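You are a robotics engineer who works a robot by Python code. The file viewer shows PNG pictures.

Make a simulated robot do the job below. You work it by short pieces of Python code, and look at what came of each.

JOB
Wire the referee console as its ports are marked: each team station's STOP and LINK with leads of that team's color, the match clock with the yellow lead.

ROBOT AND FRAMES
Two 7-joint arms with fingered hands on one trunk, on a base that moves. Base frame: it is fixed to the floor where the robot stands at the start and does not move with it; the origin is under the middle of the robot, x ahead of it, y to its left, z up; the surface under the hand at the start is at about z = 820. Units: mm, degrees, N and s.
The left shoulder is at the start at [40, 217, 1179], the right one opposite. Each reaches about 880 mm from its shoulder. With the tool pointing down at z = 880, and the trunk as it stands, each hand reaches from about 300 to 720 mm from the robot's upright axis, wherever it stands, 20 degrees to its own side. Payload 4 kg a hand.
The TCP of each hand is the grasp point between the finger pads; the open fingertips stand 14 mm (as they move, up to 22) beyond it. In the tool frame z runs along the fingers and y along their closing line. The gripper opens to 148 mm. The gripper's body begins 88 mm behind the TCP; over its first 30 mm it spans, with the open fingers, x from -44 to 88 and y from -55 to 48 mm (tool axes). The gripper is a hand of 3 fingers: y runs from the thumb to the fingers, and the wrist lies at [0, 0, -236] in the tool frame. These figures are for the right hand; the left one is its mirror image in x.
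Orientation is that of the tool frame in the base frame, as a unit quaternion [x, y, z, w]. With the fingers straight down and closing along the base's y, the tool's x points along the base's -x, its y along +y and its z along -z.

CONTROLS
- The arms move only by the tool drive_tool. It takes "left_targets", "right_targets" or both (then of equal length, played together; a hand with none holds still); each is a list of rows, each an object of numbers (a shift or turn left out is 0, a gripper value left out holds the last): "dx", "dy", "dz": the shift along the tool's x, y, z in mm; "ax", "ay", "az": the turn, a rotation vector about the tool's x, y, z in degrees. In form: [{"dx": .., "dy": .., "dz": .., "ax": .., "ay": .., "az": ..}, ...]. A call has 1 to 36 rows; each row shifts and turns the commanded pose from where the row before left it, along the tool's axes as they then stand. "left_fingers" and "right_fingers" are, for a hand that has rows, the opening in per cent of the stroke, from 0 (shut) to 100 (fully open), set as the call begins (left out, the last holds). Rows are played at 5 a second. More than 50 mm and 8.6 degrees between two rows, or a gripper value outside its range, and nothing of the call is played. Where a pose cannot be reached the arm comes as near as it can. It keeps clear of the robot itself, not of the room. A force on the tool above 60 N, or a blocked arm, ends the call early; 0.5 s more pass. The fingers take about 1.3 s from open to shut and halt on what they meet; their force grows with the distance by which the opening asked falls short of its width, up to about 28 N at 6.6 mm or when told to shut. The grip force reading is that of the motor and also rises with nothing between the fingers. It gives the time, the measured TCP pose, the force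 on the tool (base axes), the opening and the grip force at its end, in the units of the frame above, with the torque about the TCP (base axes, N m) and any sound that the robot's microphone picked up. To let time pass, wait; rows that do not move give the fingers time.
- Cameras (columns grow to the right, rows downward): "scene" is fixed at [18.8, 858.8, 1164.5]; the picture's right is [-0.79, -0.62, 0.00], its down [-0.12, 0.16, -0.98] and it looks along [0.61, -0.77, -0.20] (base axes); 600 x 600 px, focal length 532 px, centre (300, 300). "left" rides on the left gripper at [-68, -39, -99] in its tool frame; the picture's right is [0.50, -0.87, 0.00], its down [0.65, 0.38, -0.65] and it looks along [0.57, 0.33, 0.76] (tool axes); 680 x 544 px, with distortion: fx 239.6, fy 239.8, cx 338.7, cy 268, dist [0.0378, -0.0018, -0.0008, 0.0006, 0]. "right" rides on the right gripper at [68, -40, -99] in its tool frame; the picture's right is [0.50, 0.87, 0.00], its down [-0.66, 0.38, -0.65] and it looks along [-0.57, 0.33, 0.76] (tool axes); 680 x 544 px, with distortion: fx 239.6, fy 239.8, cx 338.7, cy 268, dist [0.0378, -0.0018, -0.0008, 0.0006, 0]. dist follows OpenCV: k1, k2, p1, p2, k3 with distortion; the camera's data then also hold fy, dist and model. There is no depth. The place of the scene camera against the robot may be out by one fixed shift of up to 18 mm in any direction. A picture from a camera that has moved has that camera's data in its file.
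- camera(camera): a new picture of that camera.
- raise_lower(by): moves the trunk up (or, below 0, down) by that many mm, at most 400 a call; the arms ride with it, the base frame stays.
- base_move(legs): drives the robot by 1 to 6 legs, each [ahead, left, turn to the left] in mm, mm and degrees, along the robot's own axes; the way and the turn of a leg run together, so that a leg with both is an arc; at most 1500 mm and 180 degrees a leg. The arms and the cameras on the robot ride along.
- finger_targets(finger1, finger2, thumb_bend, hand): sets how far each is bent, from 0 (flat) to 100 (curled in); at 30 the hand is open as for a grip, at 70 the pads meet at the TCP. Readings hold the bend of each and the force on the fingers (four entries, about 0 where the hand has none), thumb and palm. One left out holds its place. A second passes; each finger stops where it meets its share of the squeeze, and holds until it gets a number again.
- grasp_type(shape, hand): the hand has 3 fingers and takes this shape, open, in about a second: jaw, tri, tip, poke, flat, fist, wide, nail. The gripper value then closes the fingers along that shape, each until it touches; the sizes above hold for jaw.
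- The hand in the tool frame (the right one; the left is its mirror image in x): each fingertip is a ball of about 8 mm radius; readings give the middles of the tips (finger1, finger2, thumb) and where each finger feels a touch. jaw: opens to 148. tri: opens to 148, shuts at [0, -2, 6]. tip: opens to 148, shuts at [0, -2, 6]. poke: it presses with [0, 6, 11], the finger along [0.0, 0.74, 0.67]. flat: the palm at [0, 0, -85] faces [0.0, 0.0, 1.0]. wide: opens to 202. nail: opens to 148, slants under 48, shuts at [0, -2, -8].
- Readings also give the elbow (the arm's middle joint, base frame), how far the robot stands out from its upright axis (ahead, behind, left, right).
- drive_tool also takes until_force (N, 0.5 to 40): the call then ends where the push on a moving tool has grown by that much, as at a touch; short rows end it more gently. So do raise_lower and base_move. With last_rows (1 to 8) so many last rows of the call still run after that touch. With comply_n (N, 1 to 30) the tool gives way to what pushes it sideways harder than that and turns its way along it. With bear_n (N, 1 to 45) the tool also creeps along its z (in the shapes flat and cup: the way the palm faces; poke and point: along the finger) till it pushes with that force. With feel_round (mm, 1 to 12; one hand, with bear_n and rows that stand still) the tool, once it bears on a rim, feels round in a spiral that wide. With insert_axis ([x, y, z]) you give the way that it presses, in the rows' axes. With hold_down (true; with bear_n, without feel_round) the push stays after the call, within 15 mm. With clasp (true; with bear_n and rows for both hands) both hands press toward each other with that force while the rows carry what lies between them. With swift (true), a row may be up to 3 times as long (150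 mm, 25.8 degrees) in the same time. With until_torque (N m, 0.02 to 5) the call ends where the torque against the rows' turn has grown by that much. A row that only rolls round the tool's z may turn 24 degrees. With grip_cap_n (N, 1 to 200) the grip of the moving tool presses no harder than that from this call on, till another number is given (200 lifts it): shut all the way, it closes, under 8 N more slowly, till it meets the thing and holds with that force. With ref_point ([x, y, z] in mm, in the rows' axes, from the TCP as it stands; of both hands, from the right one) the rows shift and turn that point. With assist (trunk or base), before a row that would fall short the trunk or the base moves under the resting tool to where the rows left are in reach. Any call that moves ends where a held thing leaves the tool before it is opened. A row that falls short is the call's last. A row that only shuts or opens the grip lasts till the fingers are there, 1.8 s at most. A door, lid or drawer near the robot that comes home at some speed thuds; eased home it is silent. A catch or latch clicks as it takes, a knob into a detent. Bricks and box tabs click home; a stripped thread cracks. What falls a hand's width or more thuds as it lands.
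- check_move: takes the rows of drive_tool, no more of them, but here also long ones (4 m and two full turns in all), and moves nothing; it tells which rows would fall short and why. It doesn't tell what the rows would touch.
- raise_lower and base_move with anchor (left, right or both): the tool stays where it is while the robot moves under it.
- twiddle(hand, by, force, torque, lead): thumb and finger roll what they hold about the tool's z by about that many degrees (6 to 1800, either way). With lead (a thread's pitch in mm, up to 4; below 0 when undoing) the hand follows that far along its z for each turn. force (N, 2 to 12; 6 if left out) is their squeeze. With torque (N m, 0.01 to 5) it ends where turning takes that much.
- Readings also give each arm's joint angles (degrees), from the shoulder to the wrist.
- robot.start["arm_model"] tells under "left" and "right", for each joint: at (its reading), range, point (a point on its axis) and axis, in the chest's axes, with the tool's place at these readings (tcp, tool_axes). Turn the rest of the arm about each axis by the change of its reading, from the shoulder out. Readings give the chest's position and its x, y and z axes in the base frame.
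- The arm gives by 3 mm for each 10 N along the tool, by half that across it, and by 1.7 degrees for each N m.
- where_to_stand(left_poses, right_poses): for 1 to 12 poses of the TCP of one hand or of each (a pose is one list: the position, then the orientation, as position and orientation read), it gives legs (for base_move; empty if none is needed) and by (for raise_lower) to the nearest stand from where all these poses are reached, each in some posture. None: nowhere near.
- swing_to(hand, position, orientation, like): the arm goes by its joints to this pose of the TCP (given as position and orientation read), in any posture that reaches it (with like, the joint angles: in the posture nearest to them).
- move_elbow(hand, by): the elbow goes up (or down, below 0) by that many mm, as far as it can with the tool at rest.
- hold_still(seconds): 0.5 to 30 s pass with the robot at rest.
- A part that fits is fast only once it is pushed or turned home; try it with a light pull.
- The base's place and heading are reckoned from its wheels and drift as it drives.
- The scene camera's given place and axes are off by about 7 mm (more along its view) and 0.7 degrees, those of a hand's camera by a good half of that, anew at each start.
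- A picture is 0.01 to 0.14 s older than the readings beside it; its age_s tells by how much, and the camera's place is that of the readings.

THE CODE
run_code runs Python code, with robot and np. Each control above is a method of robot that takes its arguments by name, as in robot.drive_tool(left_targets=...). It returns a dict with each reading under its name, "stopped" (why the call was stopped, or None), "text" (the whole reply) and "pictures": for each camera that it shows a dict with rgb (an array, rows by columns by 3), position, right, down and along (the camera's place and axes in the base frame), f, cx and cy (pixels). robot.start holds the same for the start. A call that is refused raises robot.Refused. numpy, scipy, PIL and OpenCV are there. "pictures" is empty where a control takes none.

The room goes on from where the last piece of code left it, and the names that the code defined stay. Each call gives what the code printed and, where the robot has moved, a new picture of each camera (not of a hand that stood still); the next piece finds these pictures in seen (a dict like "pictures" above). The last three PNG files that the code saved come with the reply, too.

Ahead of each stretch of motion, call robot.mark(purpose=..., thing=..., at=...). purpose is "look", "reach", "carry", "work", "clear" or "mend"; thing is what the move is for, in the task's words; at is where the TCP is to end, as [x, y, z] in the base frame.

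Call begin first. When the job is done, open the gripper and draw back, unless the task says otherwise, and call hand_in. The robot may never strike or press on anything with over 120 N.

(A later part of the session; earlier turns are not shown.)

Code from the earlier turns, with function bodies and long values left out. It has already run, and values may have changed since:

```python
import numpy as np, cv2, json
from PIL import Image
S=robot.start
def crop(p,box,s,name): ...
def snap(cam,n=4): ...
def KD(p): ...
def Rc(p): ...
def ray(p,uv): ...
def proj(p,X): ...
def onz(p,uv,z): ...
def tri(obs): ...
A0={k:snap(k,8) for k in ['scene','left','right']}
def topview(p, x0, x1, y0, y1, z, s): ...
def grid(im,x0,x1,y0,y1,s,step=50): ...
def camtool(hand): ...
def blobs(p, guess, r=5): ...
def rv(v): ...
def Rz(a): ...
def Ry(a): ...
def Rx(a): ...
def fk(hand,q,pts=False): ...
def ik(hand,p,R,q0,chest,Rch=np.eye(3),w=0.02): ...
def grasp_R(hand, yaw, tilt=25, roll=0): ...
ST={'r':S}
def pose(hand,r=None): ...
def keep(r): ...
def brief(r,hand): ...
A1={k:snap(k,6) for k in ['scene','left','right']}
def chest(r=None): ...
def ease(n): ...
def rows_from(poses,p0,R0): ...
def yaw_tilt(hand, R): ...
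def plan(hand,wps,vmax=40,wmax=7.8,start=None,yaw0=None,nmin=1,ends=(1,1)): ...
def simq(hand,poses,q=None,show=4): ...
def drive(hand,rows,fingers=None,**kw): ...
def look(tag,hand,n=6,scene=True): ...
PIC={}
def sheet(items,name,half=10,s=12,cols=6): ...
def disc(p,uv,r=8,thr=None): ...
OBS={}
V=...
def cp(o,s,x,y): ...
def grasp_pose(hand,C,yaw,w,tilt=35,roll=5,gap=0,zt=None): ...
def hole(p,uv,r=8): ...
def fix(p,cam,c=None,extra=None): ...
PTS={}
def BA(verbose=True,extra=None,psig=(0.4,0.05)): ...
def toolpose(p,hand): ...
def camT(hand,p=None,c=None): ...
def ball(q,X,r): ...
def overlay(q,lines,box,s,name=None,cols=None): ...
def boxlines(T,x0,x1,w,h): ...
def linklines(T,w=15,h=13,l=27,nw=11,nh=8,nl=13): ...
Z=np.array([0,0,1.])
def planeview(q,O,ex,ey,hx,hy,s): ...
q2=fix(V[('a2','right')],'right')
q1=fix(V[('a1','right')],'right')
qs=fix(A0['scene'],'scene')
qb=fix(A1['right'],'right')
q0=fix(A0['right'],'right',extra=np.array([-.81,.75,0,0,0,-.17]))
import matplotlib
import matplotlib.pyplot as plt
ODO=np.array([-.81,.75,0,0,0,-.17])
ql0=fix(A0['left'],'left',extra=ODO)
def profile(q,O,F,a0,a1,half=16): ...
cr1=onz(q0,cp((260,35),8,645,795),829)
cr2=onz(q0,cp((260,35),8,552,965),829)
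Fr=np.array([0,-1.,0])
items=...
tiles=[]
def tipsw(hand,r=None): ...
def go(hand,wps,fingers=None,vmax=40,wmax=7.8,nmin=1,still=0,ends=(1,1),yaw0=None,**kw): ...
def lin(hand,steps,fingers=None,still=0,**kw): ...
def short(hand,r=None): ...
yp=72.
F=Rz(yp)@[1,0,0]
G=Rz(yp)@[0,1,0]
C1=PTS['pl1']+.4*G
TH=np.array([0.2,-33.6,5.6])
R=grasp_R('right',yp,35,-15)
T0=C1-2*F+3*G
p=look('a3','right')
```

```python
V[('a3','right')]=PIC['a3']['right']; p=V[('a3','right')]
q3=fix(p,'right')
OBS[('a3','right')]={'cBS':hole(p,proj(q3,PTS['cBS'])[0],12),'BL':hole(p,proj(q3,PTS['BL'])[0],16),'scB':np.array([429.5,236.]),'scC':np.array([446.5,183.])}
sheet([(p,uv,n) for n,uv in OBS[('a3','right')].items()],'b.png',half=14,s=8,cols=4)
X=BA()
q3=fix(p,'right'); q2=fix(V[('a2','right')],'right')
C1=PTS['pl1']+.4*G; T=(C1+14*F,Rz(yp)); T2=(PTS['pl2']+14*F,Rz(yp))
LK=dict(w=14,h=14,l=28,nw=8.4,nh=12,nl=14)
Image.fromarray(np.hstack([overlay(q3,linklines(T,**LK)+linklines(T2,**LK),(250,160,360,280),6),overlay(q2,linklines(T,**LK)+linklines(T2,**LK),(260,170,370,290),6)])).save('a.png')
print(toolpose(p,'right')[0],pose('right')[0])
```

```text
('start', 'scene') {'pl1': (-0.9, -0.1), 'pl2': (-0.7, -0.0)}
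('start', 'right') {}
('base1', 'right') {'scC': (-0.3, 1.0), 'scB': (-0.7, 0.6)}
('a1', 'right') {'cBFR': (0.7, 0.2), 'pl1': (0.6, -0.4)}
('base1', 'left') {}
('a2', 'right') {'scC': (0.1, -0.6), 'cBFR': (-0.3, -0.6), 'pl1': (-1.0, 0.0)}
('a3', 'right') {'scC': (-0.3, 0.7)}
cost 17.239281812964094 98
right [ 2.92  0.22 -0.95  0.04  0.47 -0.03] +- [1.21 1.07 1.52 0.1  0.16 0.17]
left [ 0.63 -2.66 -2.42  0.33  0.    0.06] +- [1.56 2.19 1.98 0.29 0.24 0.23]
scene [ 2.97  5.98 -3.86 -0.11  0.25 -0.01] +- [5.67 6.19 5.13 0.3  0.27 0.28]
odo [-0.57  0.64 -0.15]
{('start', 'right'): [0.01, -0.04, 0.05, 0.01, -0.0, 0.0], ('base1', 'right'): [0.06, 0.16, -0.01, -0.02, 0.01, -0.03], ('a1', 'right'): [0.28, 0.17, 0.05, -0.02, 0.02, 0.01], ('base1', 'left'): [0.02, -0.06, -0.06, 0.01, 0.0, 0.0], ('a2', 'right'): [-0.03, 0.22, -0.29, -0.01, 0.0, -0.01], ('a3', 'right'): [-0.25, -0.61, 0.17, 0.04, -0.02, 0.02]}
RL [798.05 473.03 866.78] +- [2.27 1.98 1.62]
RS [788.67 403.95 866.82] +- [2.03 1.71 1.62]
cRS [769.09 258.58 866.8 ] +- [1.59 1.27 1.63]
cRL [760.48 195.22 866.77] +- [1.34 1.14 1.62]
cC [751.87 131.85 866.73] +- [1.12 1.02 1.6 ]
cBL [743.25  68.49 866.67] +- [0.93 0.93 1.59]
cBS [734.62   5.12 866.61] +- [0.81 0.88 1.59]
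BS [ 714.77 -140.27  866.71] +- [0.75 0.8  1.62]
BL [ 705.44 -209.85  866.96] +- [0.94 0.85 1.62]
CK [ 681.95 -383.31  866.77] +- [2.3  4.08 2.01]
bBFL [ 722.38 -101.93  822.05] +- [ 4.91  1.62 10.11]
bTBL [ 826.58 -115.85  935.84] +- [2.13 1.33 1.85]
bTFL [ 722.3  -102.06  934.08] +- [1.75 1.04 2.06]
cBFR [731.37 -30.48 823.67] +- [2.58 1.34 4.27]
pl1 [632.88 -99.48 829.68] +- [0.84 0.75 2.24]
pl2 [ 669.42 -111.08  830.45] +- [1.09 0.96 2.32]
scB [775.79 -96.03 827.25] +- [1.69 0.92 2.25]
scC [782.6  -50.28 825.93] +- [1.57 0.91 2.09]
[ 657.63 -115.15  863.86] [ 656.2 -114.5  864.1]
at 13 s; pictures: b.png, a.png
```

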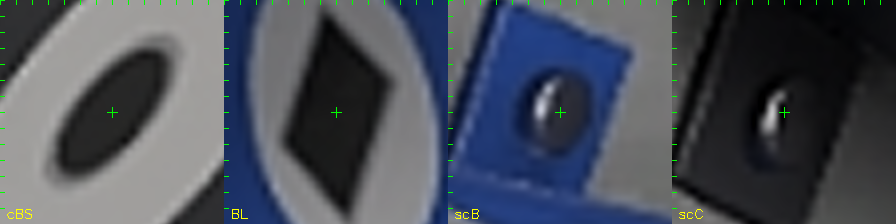

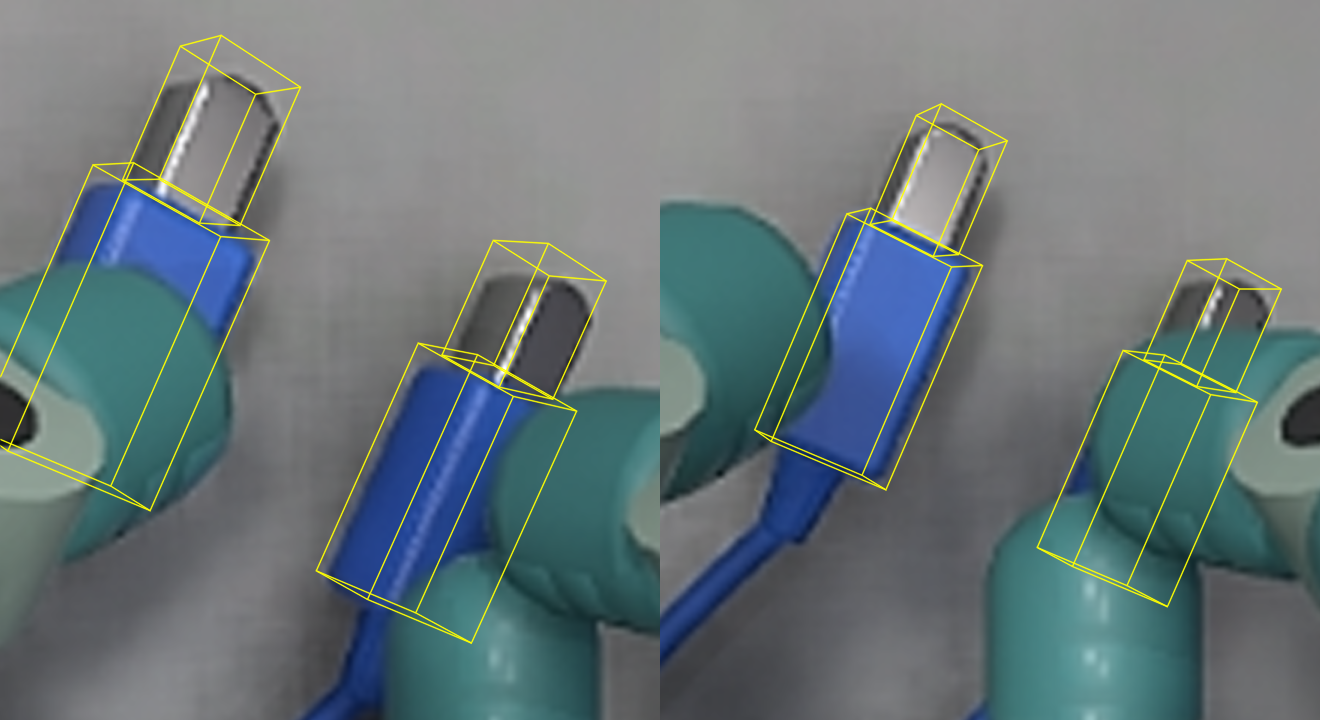

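```python
r=lin('right',[[.6,.3,-2],[.4,.2,-1.5]]+[[0,0,-1.]]*9,until_force=2.0); short('right'); print(tipsw('right')); print(r['text'][-900:])
p=look('a4','right',n=3)
crop(p,(220,140,420,320),5,'a.png'); crop(PIC['a4']['scene'],(310,290,390,360),12,'b.png')
```

```text
t 15.0 stop: stopped in row 6 (right hand): the force on the tool changed by as much as was asked; the commanded pose now lies on the row's line, as far along as the tool got | p [ 658.3 -113.2  858.2] ytr [ 72.04  34.71 -14.88] F [0.2, 0.8, 0.3] mean None T [0.05, 0.02, 0.0]
   bend [69.0, 69.0, 57.0] ff [0.1, 0.0, 0.1, 0.0, 1.5, 0.0] grip 0.6 tips [[8.0, 3.4, 6.2], [-8.0, 4.2, 6.5], [-0.9, -31.9, 6.0]]
   + right_touch [None, None, [-4.6, -35.2, 14.5]]
   + right joints allow a turn about the tool's z of [330.0, -10.0]
   + stopped in row 6 (right hand) the force on the tool changed by as much as was asked; the commanded pose now lies on the row's line, as far along as the tool got
[[ 664.67 -104.64  858.55]
 [ 663.69 -117.97  849.71]
 [ 631.13 -101.58  844.75]]
force: [0.2, 0.8, 0.3]
right_torque: [0.05, 0.02, 0.0]
right_width: 22.0
right_grasp_force: 0.6
right_shape: fingers
right_bend: [69.0, 69.0, 57.0]
right_finger forces: [0.1, 0.0, 0.1, 0.0, 1.5, 0.0]
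right_fingertips: [[8.0, 3.4, 6.2], [-8.0, 4.2, 6.5], [-0.9, -31.9, 6.0]]
right_touch: [-, -, [-4.6, -35.2, 14.5]]
right_joint angles: [79.4, 41.4, -96.4, 83.3, -93.5, 46.9, -152.5]
right_elbow: [328.2, -354.8, 1121.4]
right joints allow a turn about the tool's z of: [330.0, -10.0]
trunk travel left (down, up): [-350.0, 156.0]
robot x, y, heading: [64.7, 123.0, -8.1]
stands out: [645.0, 276.0, 460.0, 507.0]
chest position: [69.6, 121.2, 1178.4]
chest axes: [[0.9899, -0.1417, -0.0049], [0.1417, 0.9899, 0.0003], [0.0048, -0.001, 1.0]]
stopped in row 6 (right hand): the force on the tool changed by as much as was asked; the commanded pose now lies on the row's line, as far along as the tool got
at 15 s; pictures: scene, right, a.png, b.png
```

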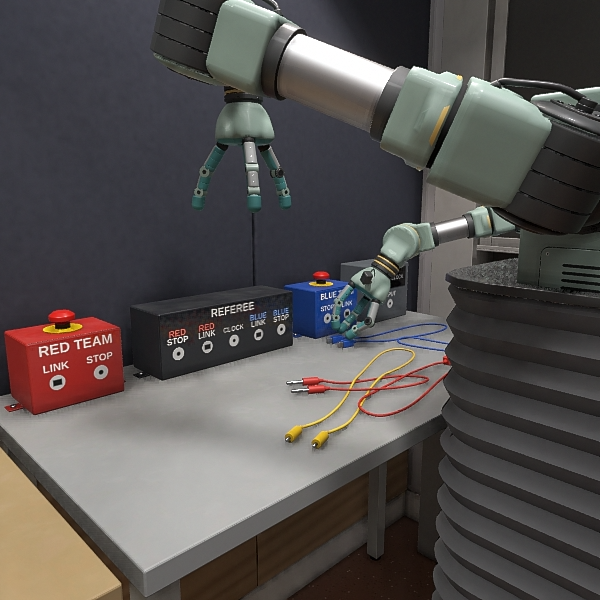

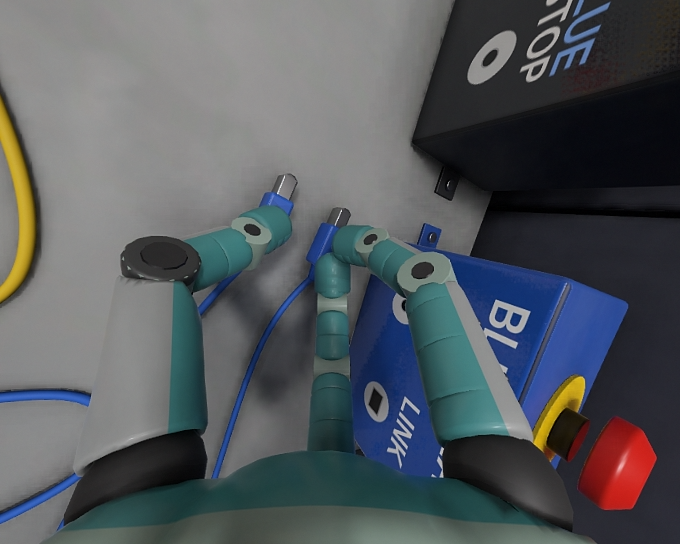

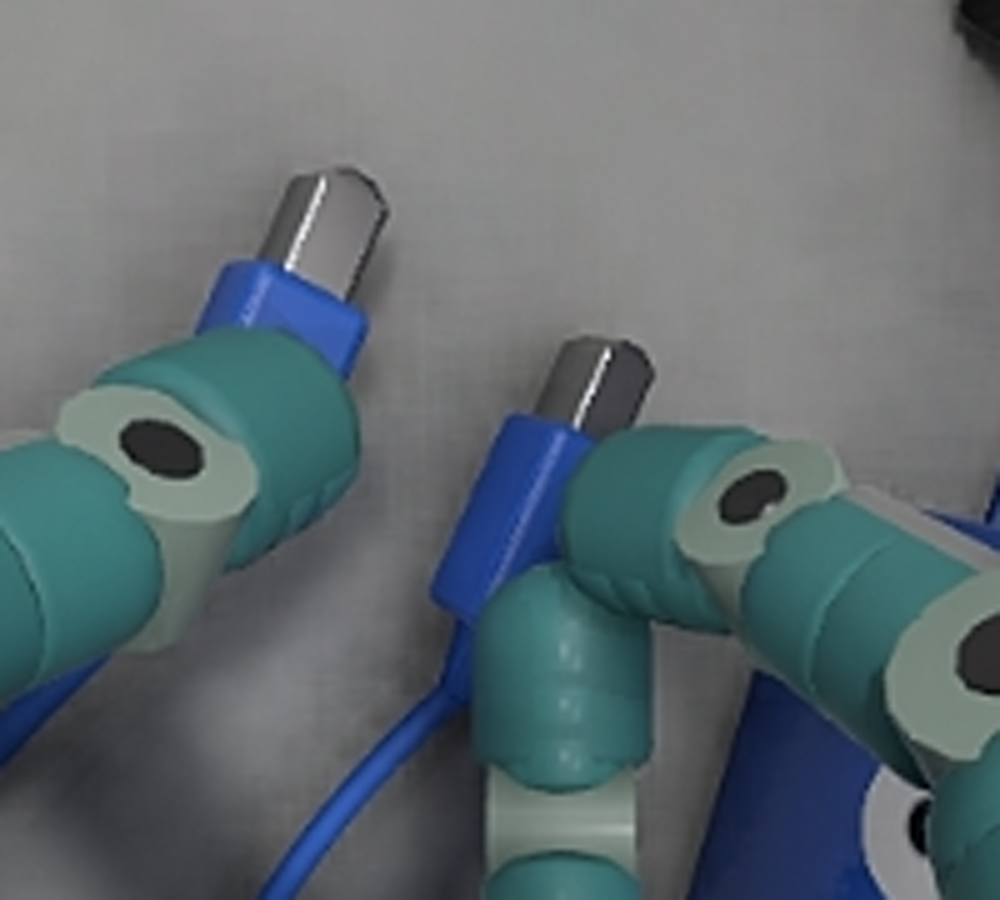

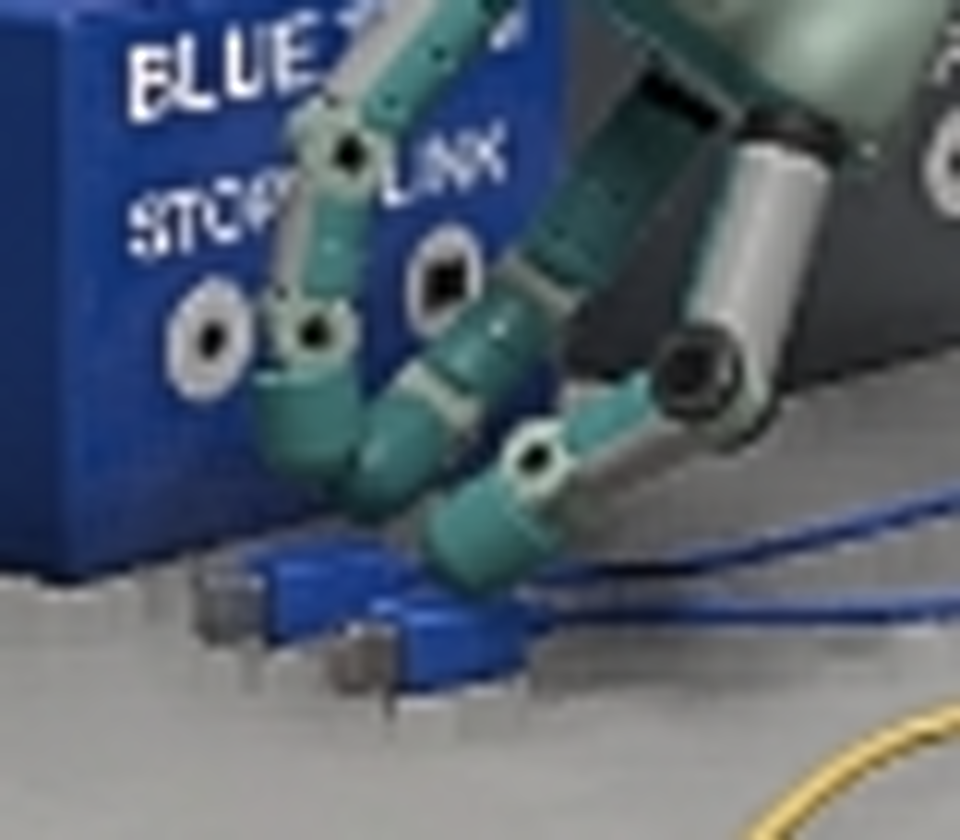

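```python
path=np.array([(0,0),(2,-.6),(4.5,-.4),(7,0),(9.5,.1),(12,.1),(14.5,0),(17,-.2),(19.5,-.3),(22,-.6),(24.5,-1.4),(26.5,-2.6)])
steps=[d[0]*G+d[1]*Z for d in np.diff(path,axis=0)]
r=lin('right',steps,still=1); short('right'); print(tipsw('right'))
p=look('a5','right',n=4)
crop(p,(220,140,420,320),5,'a.png'); crop(PIC['a5']['scene'],(310,290,390,360),12,'b.png')
```

```text
t 17.7 stop: None | p [ 634.  -105.8  857.3] ytr [ 72.16  34.57 -15.11] F [0.1, -0.6, 0.6] mean None T [0.0, -0.02, 0.0]
   bend [69.0, 69.0, 56.0] ff [0.1, 0.0, 0.0, 0.0, 0.0, 0.0] grip 0.1 tips [[8.0, 3.4, 6.2], [-8.0, 4.2, 6.5], [-0.1, -33.6, 6.0]]
   + right joints allow a turn about the tool's z of [360.0, -20.0]
[[ 640.36  -97.23  857.64]
 [ 639.43 -110.59  848.85]
 [ 605.38  -93.1   843.72]]
at 18 s; pictures: scene, right, a.png, b.png
```

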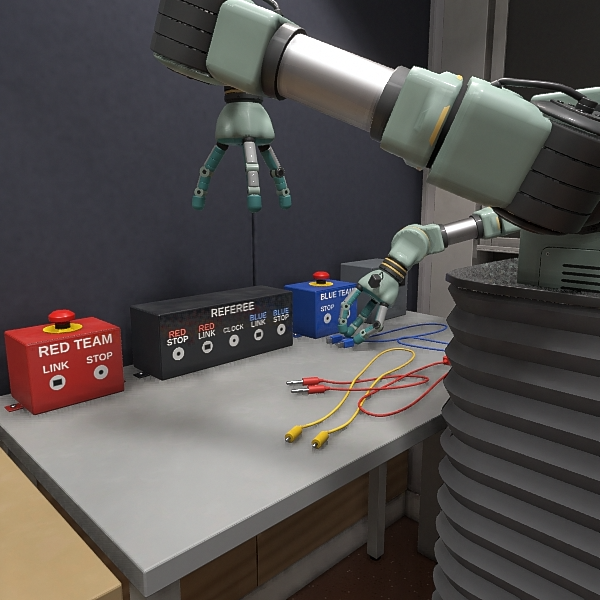

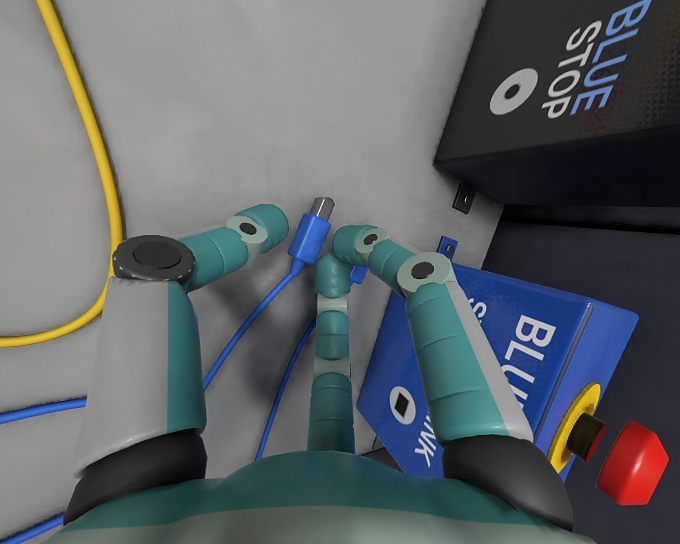

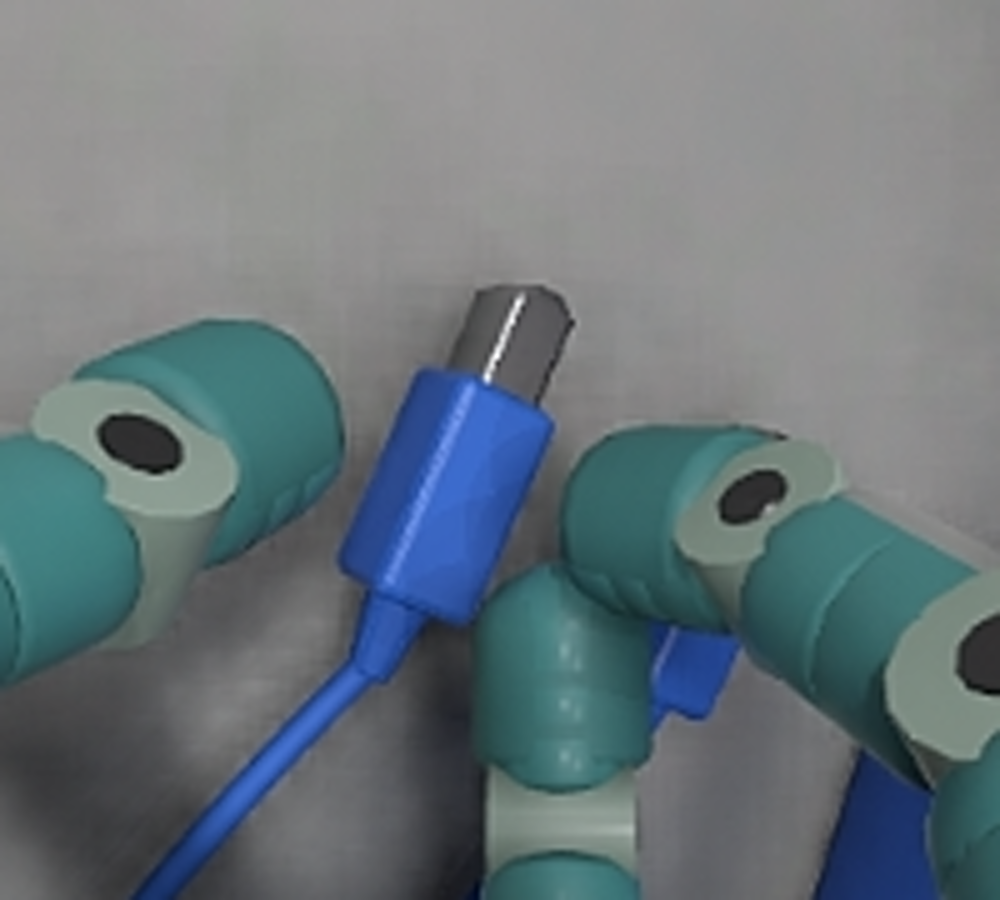

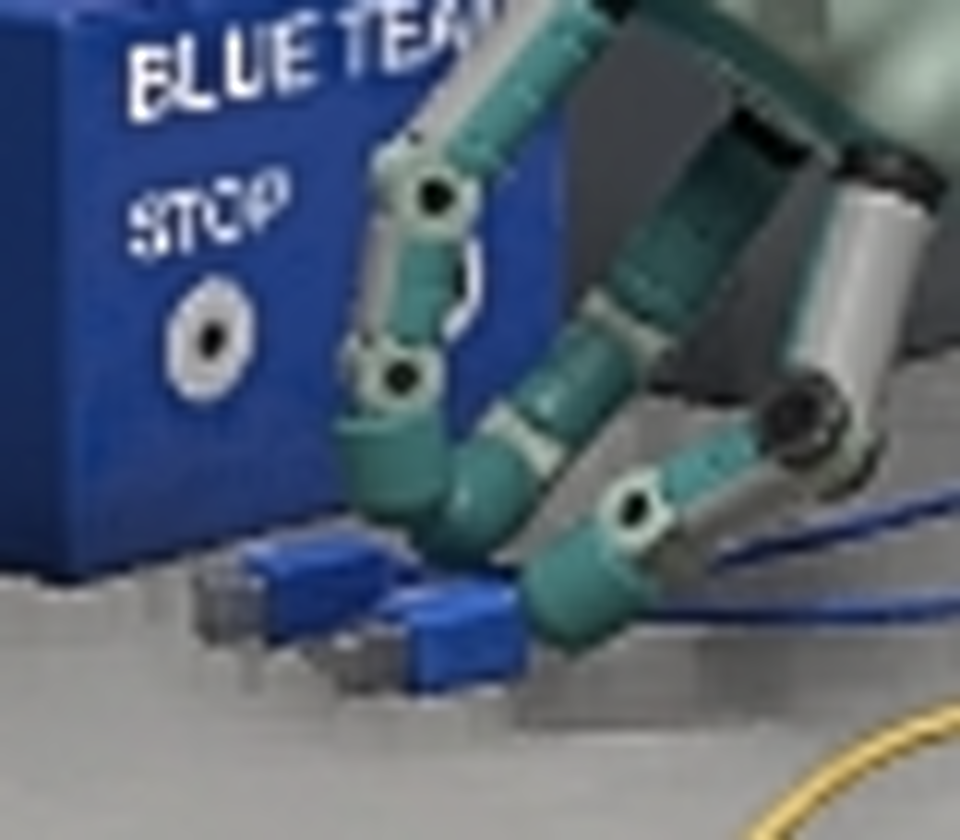

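```python
q5=fix(PIC['a5']['right'],'right')
LK=dict(w=14,h=14,l=28,nw=8.4,nh=12,nl=12.5)
T=(C1+12.5*F,Rz(yp))
Image.fromarray(np.hstack([overlay(q5,linklines(T,**LK),(275,185,355,285),8),overlay(fix(PIC['a4']['right'],'right'),linklines(T,**LK),(240,160,320,260),8)])).save('a.png')
Image.fromarray(np.hstack([planeview(q5,C1+7*F,-G,-F,20,35,12),planeview(q2,C1+7*F,-G,-F,20,35,12)])).save('b.png')
v=q5['position']-C1; print(v@F,v@G,v[2]); print(toolpose(PIC['a5']['right'],'right')[0],toolpose(PIC['a4']['right'],'right')[0])
Image.fromarray(np.vstack([cv2.resize(PIC[t]['scene']['rgb'][328:355,320:365],None,fx=20,fy=20,interpolation=cv2.INTER_CUBIC) for t in('a2','a5')])).save('c.png')
```

```text
-4.641867352217792 64.74761111562313 135.12799867338254
[ 634.06 -105.29  856.79] [ 659.12 -113.73  858.45]
at 18 s; pictures: a.png, b.png, c.png
```

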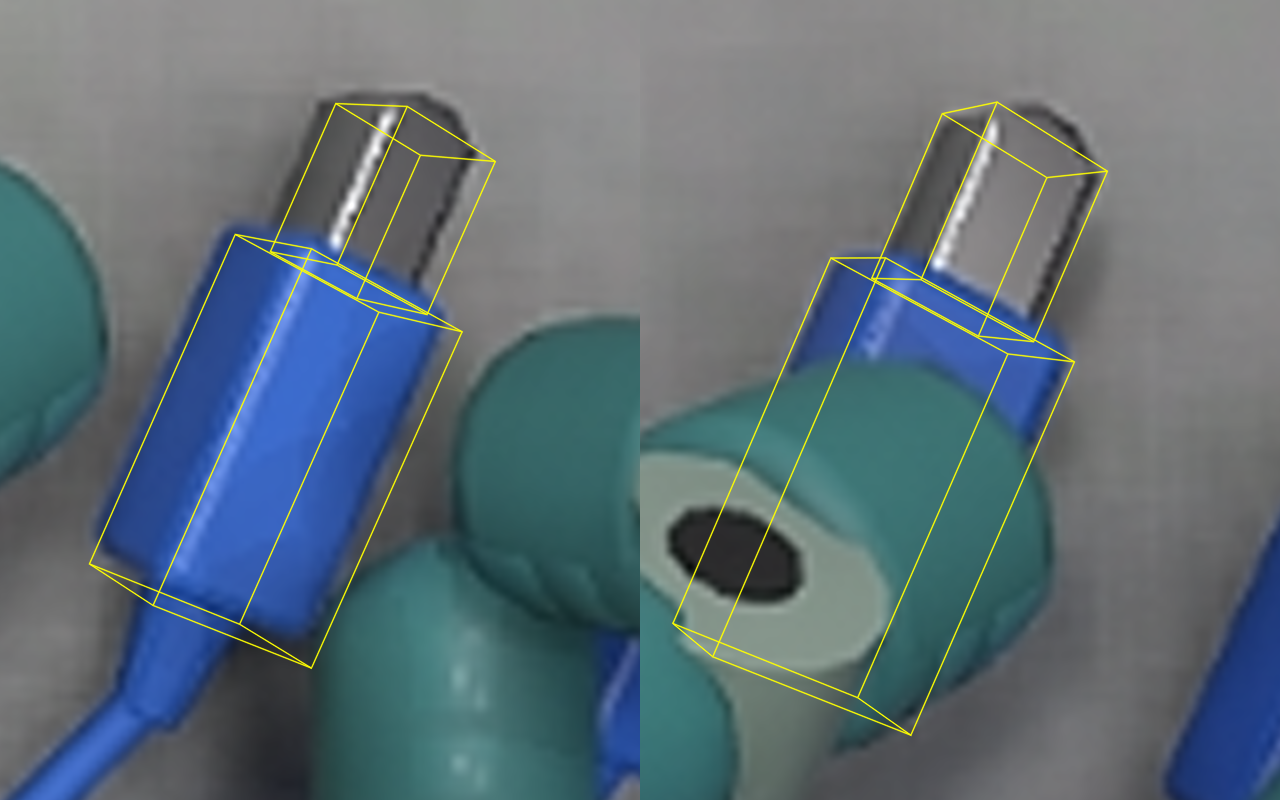

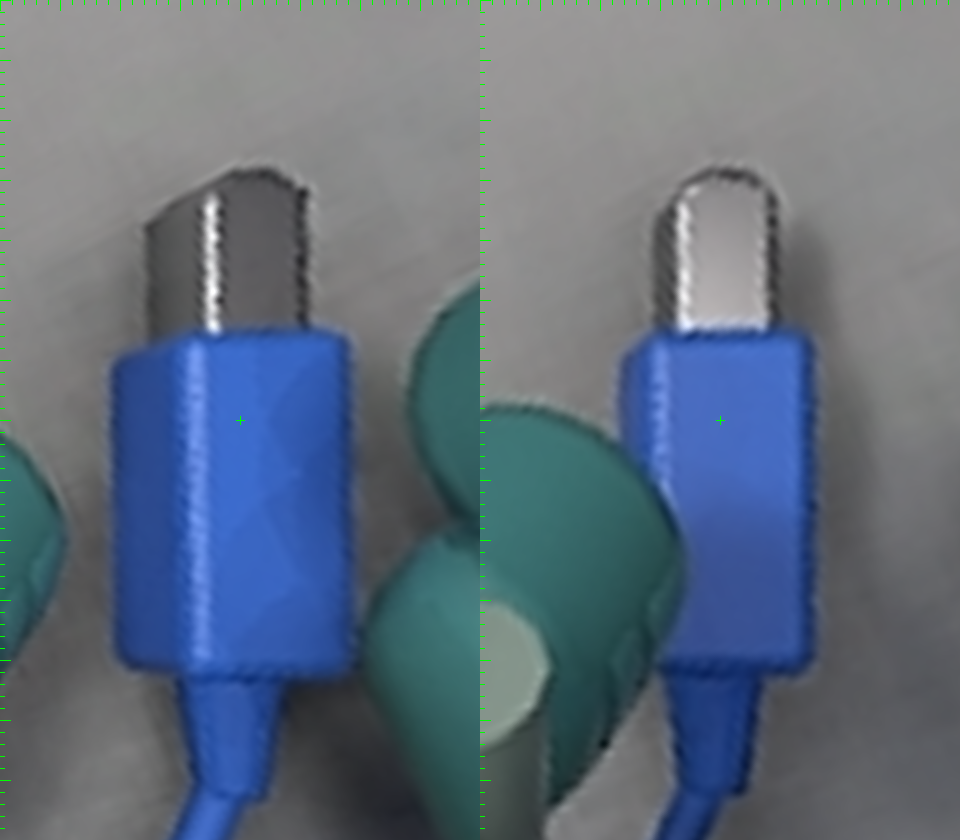

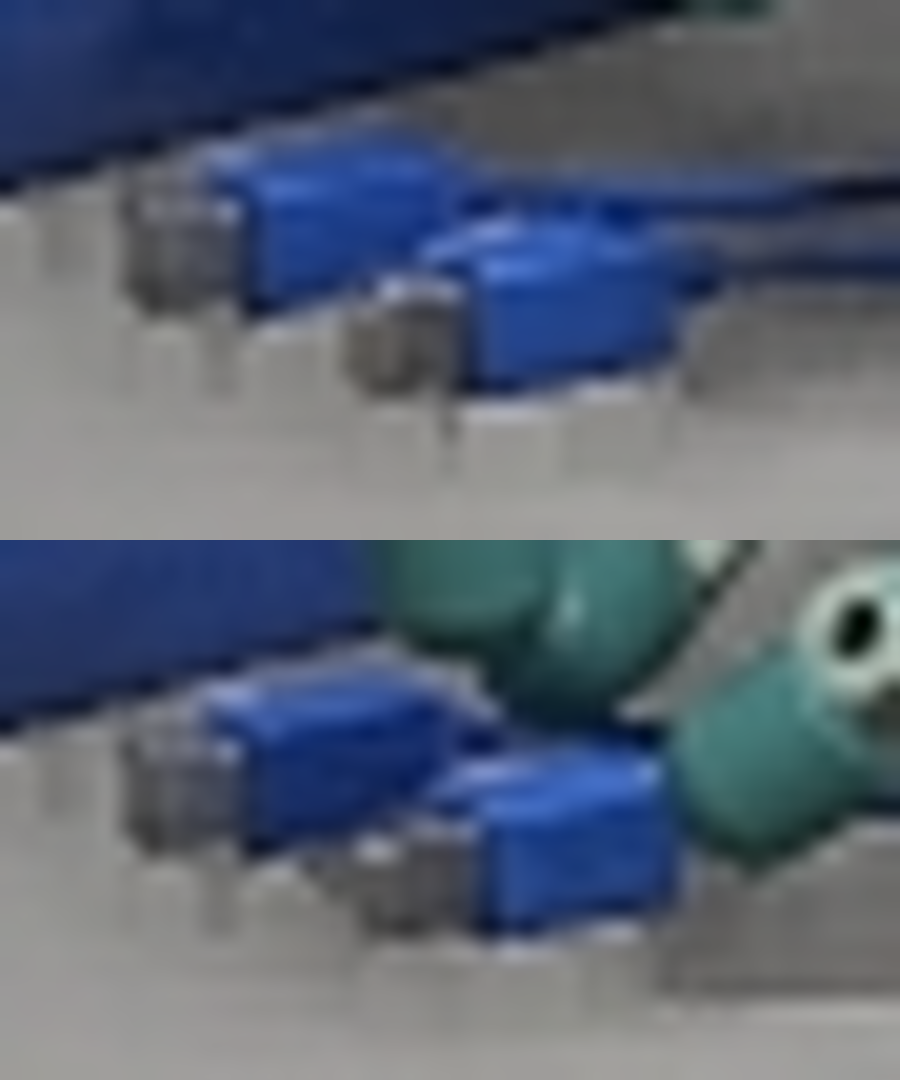

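```python
C1=C1+.5*G
robot.mark(purpose='mend',thing='blue LINK plug: roll it a quarter turn to match the port',at=[645,-109,857])
th=tipsw('right')[2]; print((th-C1)@G,(th-C1)@F,th[2])
dg=3.-(th-C1)@G
r=lin('right',[dg*.2*G+3*Z,dg*.35*G+1*Z,dg*.3*G,dg*.15*G-1*Z]+[-1.*Z]*6,until_force=4.0); short('right'); th=tipsw('right')[2]; print((th-C1)@G,(th-C1)@F,th[2])
r=lin('right',[2*G-.5*Z,2.5*G,2.5*G,2.5*G,2.5*G],still=2); short('right'); th=tipsw('right')[2]; print((th-C1)@G,(th-C1)@F,th[2])
p=look('a6','right',n=4)
crop(p,(220,140,420,320),5,'a.png'); crop(PIC['a6']['scene'],(310,290,390,360),12,'b.png')
```

```text
27.229505666953617 -2.432049201623082 843.71653538504
t 20.4 stop: stopped in row 10 (right hand): the force on the tool changed by as much as was asked; the commanded pose now lies on the row's line, as far along as the tool got | p [ 655.4 -112.9  860.1] ytr [ 72.07  34.82 -14.97] F [0.5, -1.1, 3.9] mean None T [0.02, 0.11, 0.03]
   bend [69.0, 69.0, 55.0] ff [0.0, 0.0, 0.0, 0.0, 4.2, 0.1] grip 1.8 tips [[8.0, 3.4, 6.2], [-8.0, 4.2, 6.5], [-0.6, -35.3, 5.3]]
   + right_touch [None, None, [-5.6, -37.5, 13.6]]
   + right joints allow a turn about the tool's z of [330.0, -20.0]
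   + stopped in row 10 (right hand) the force on the tool changed by as much as was asked; the commanded pose now lies on the row's line, as far along as the tool got
6.430653337366975 -3.3148889549454212 846.4465424959965
t 22.4 stop: None | p [ 643.9 -109.4  856.2] ytr [ 72.05  34.76 -15.06] F [-0.4, -0.6, -0.5] mean [-0.06, 0.53, 0.07] T [-0.01, 0.04, 0.01]
   bend [69.0, 69.0, 56.0] ff [0.0, 0.0, 0.0, 0.0, 0.0, 0.1] grip 0.1 tips [[8.0, 3.4, 6.2], [-8.0, 4.2, 6.5], [-0.5, -32.9, 5.2]]
   + right joints allow a turn about the tool's z of [330.0, -20.0]
16.14485339788338 -3.5064512370923997 843.2501033407162
at 22 s; pictures: scene, right, a.png, b.png
```

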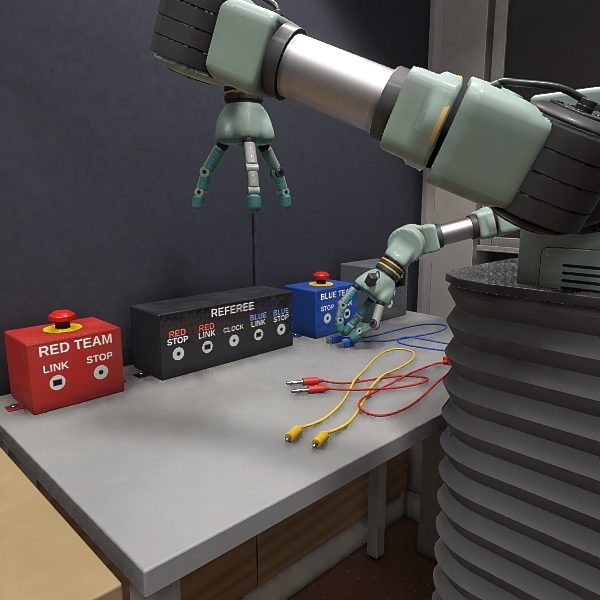

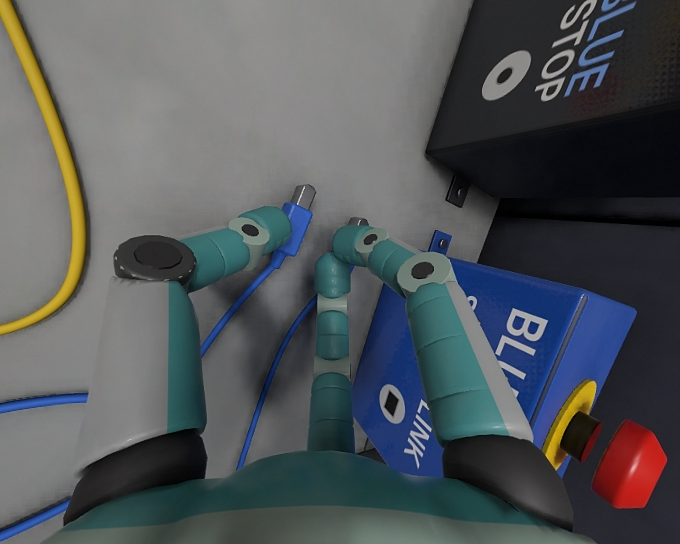

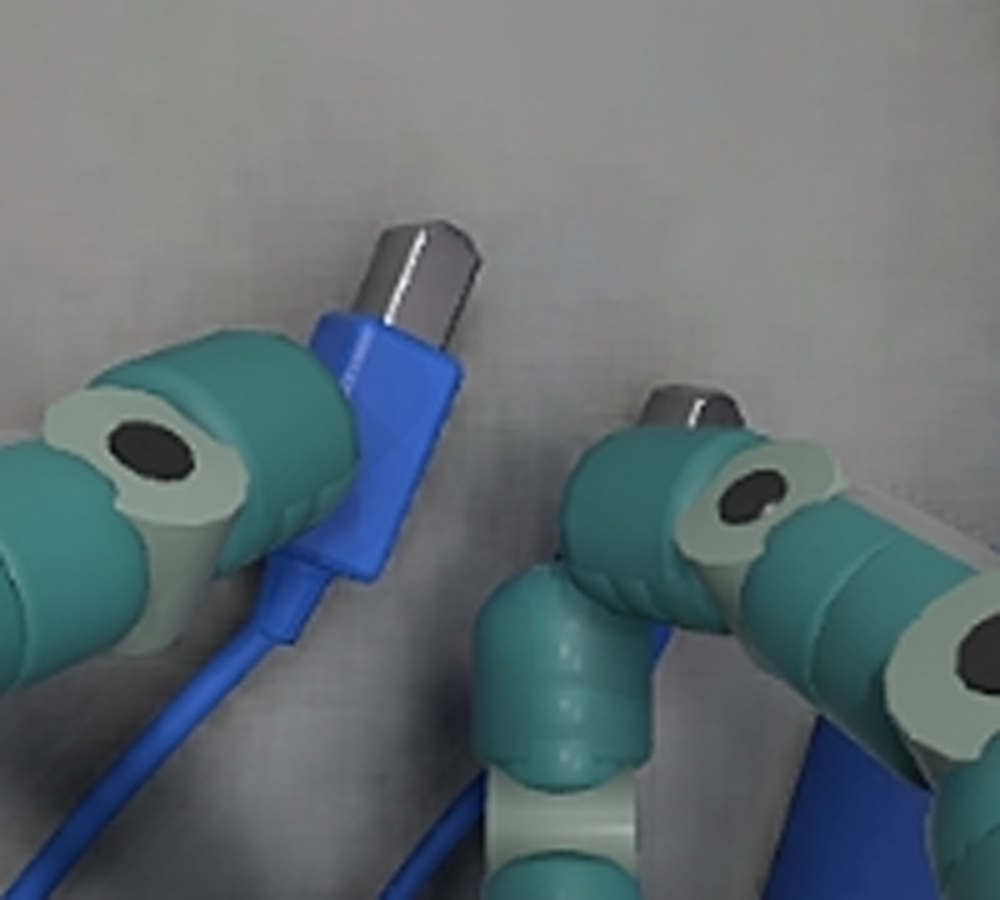

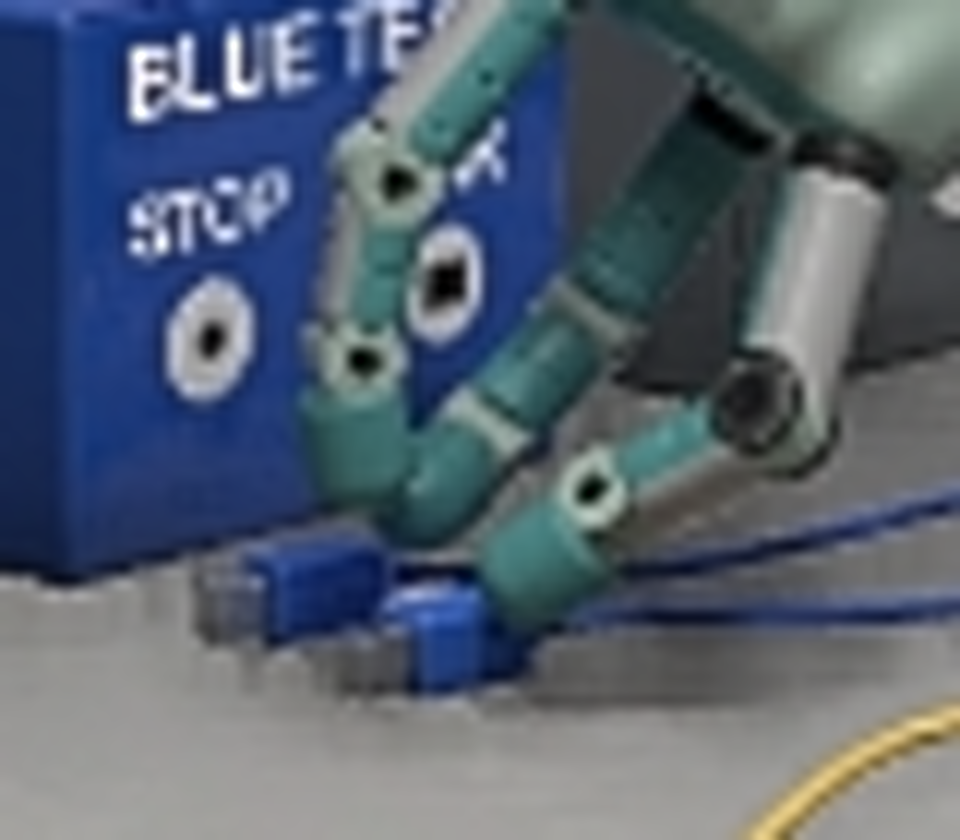

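```python
cT=camT('right')
def darkc(p,uv,r=14): return hole(p,uv,r)
e1=np.array([.866,.5,0]); n1=np.array([.5,-.866,0])
for tag,pic,th,f1 in [('30',A1['right'],[(141,184),(112,253)],[(513,185),(536,255)]),('62',PIC['a1']['right'],[(271,237),(183,256)],[(402,226),(458,261)]),('56/69',PIC['a5']['right'],[(248,228),(153,253)],[(370,239),(423,270)])]:
    for w in (8.,9.):
        out=[]
        for uv in th:
            o,d=ray(cT,uv); X_=o+d*(w-o[0])/d[0]; out.append((-X_[1],X_[2]))
        for uv in f1:
            o,d=ray(cT,uv); X_=o+d*(w-o@n1)/(d@n1); out.append((X_@e1,X_[2]))
        print(tag,w,np.round(out,1).tolist())
crop(PIC['a5']['right'],(215,190,375,310),8,'a.png')
crop(A1['left'],(290,320,390,400),10,'b.png')
crop(A1['scene'],(180,170,300,220),11,'c.png')
```

```text
30 8.0 [[78.3, -18.0], [67.9, -49.5], [78.0, -17.0], [67.3, -49.6]]
30 9.0 [[77.6, -19.3], [67.4, -50.3], [77.4, -18.4], [66.9, -50.5]]
62 8.0 [[33.4, -15.6], [54.8, -42.3], [39.3, -11.5], [50.9, -42.0]]
62 9.0 [[33.4, -16.9], [54.6, -43.2], [39.3, -13.0], [50.7, -42.9]]
56/69 8.0 [[42.8, -16.3], [61.2, -45.0], [24.6, -10.3], [40.4, -40.2]]
56/69 9.0 [[42.7, -17.6], [60.8, -45.9], [24.9, -11.8], [40.5, -41.2]]
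at 22 s; pictures: a.png, b.png, c.png
```

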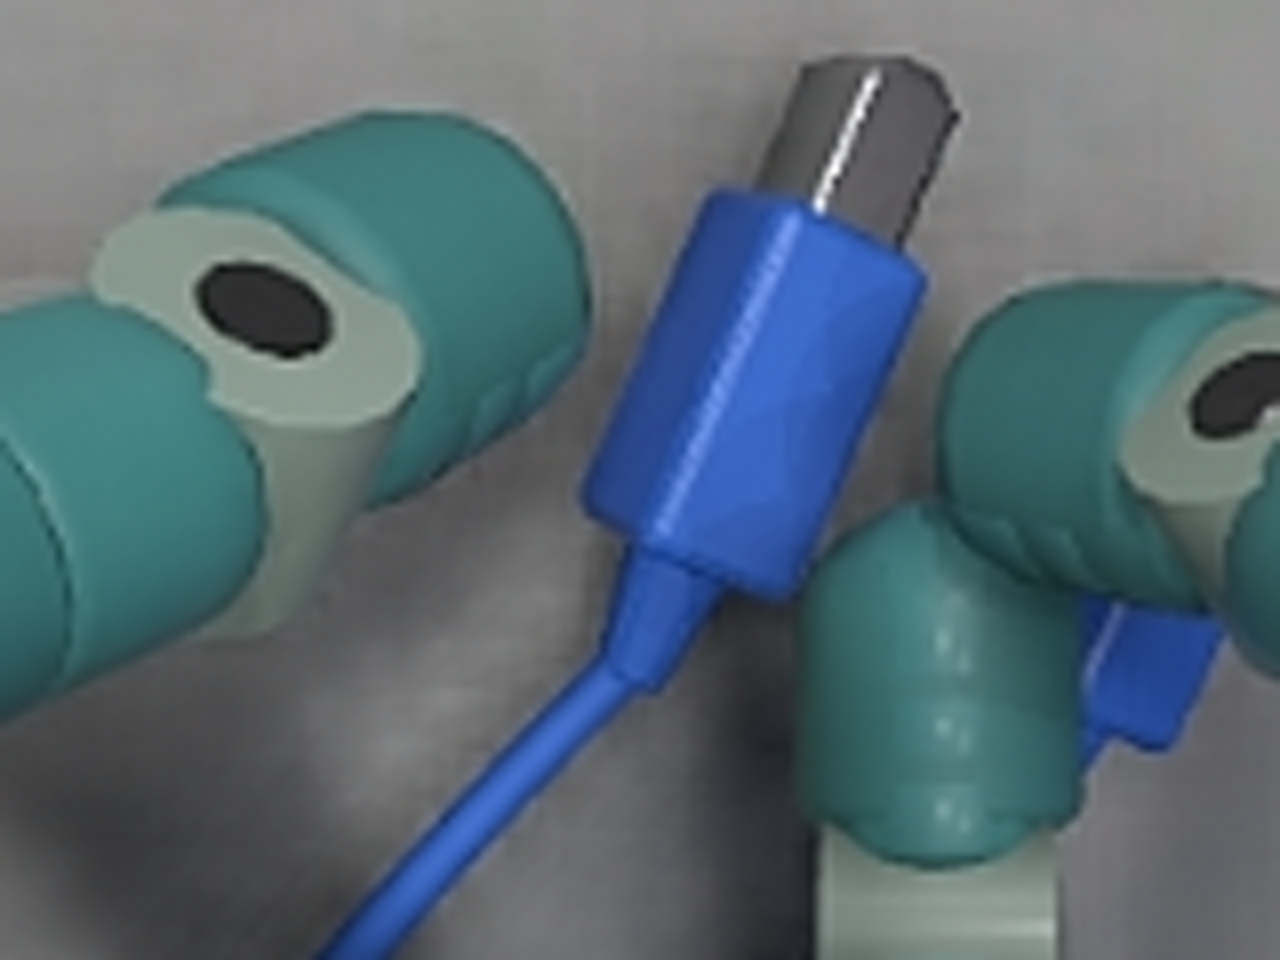

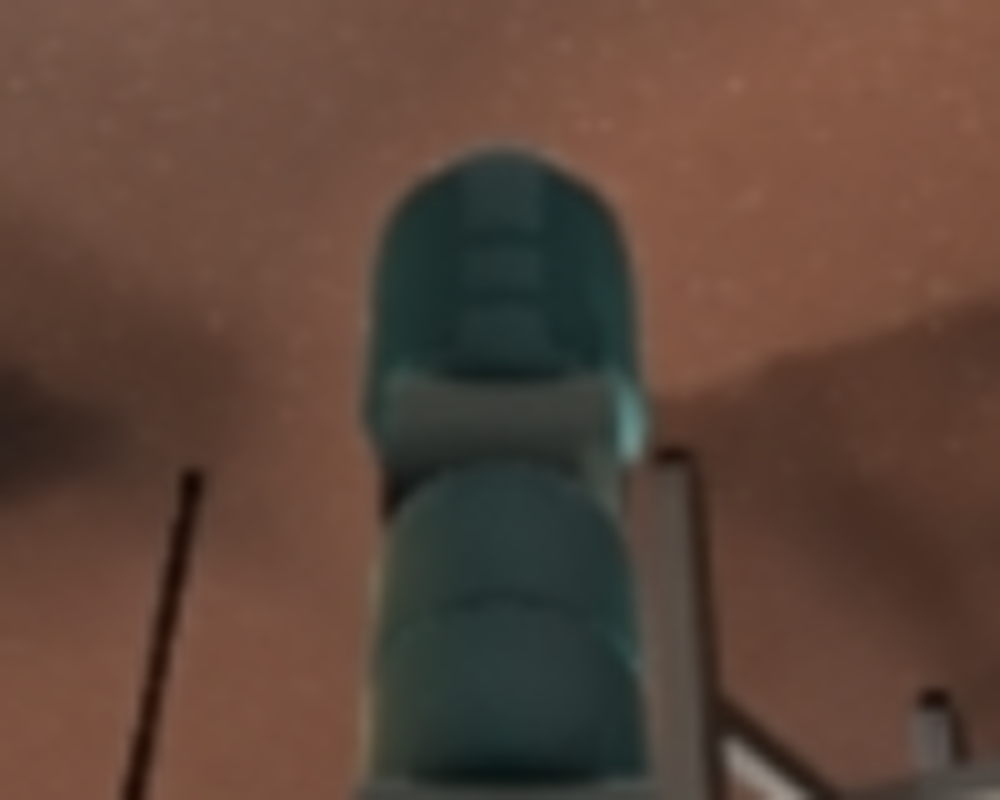

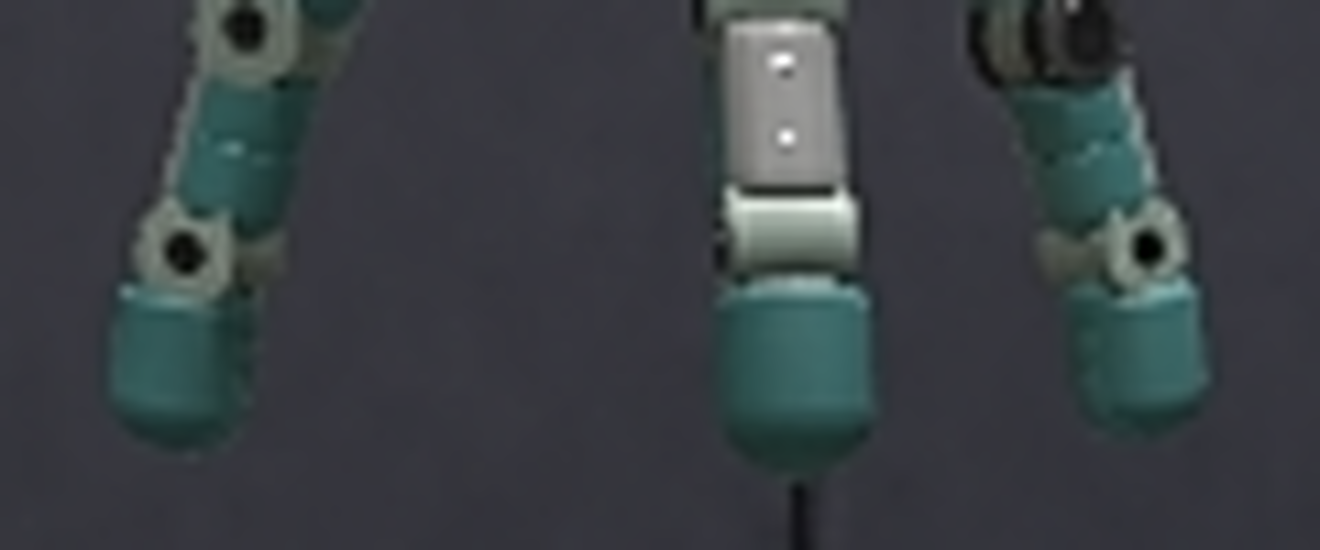

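```python
def tipto(hand,T,yaw,tilt,roll,tip): 
    return (T-grasp_R(hand,yaw,tilt,roll)@tip,yaw,tilt,roll)
def rowsto(hand,wps):
    return rows_from([(w[0],grasp_R(hand,*w[1:])) for w in wps],*pose(hand))
TH=np.array([-.2,-33.2,5.7])
def at(g,f,z): 
    X_=C1+g*G+f*F; X_[2]=z; return X_
wps=[tipto('right',at(13,-3,846),yp,35,-13,TH),tipto('right',at(9.5,-3,846.5),yp,35,-10,TH)]+[tipto('right',at(9,-3,z),yp,35,-10,TH) for z in (845.5,844.5,843.5,842.5,841.5,840.5)]
r=drive('right',rowsto('right',wps),until_force=3.); short('right'); th=tipsw('right')[2]; print((th-C1)@G,(th-C1)@F,th[2])
p=look('a7','right',n=3)
crop(p,(220,140,420,320),5,'a.png'); crop(PIC['a7']['scene'],(310,290,390,360),12,'b.png')
```

```text
t 24.5 stop: stopped in row 8 (right hand): the force on the tool changed by as much as was asked; the commanded pose now lies on the row's line, as far along as the tool got | p [ 651.7 -112.2  856.7] ytr [71.96 35.02 -9.96] F [0.4, -0.6, 2.3] mean None T [0.07, 0.08, 0.0]
   bend [69.0, 69.0, 56.0] ff [0.1, 0.0, 0.0, 0.0, 2.4, 0.1] grip 1.4 tips [[8.0, 3.4, 6.2], [-8.0, 4.2, 6.5], [-0.3, -34.3, 5.0]]
   + right_touch [None, None, [-4.6, -35.8, 15.3]]
   + right joints allow a turn about the tool's z of [330.0, -10.0]
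   + stopped in row 8 (right hand) the force on the tool changed by as much as was asked; the commanded pose now lies on the row's line, as far along as the tool got
10.31619617198521 -3.642078265932434 846.5623128276393
at 25 s; pictures: scene, right, a.png, b.png
```

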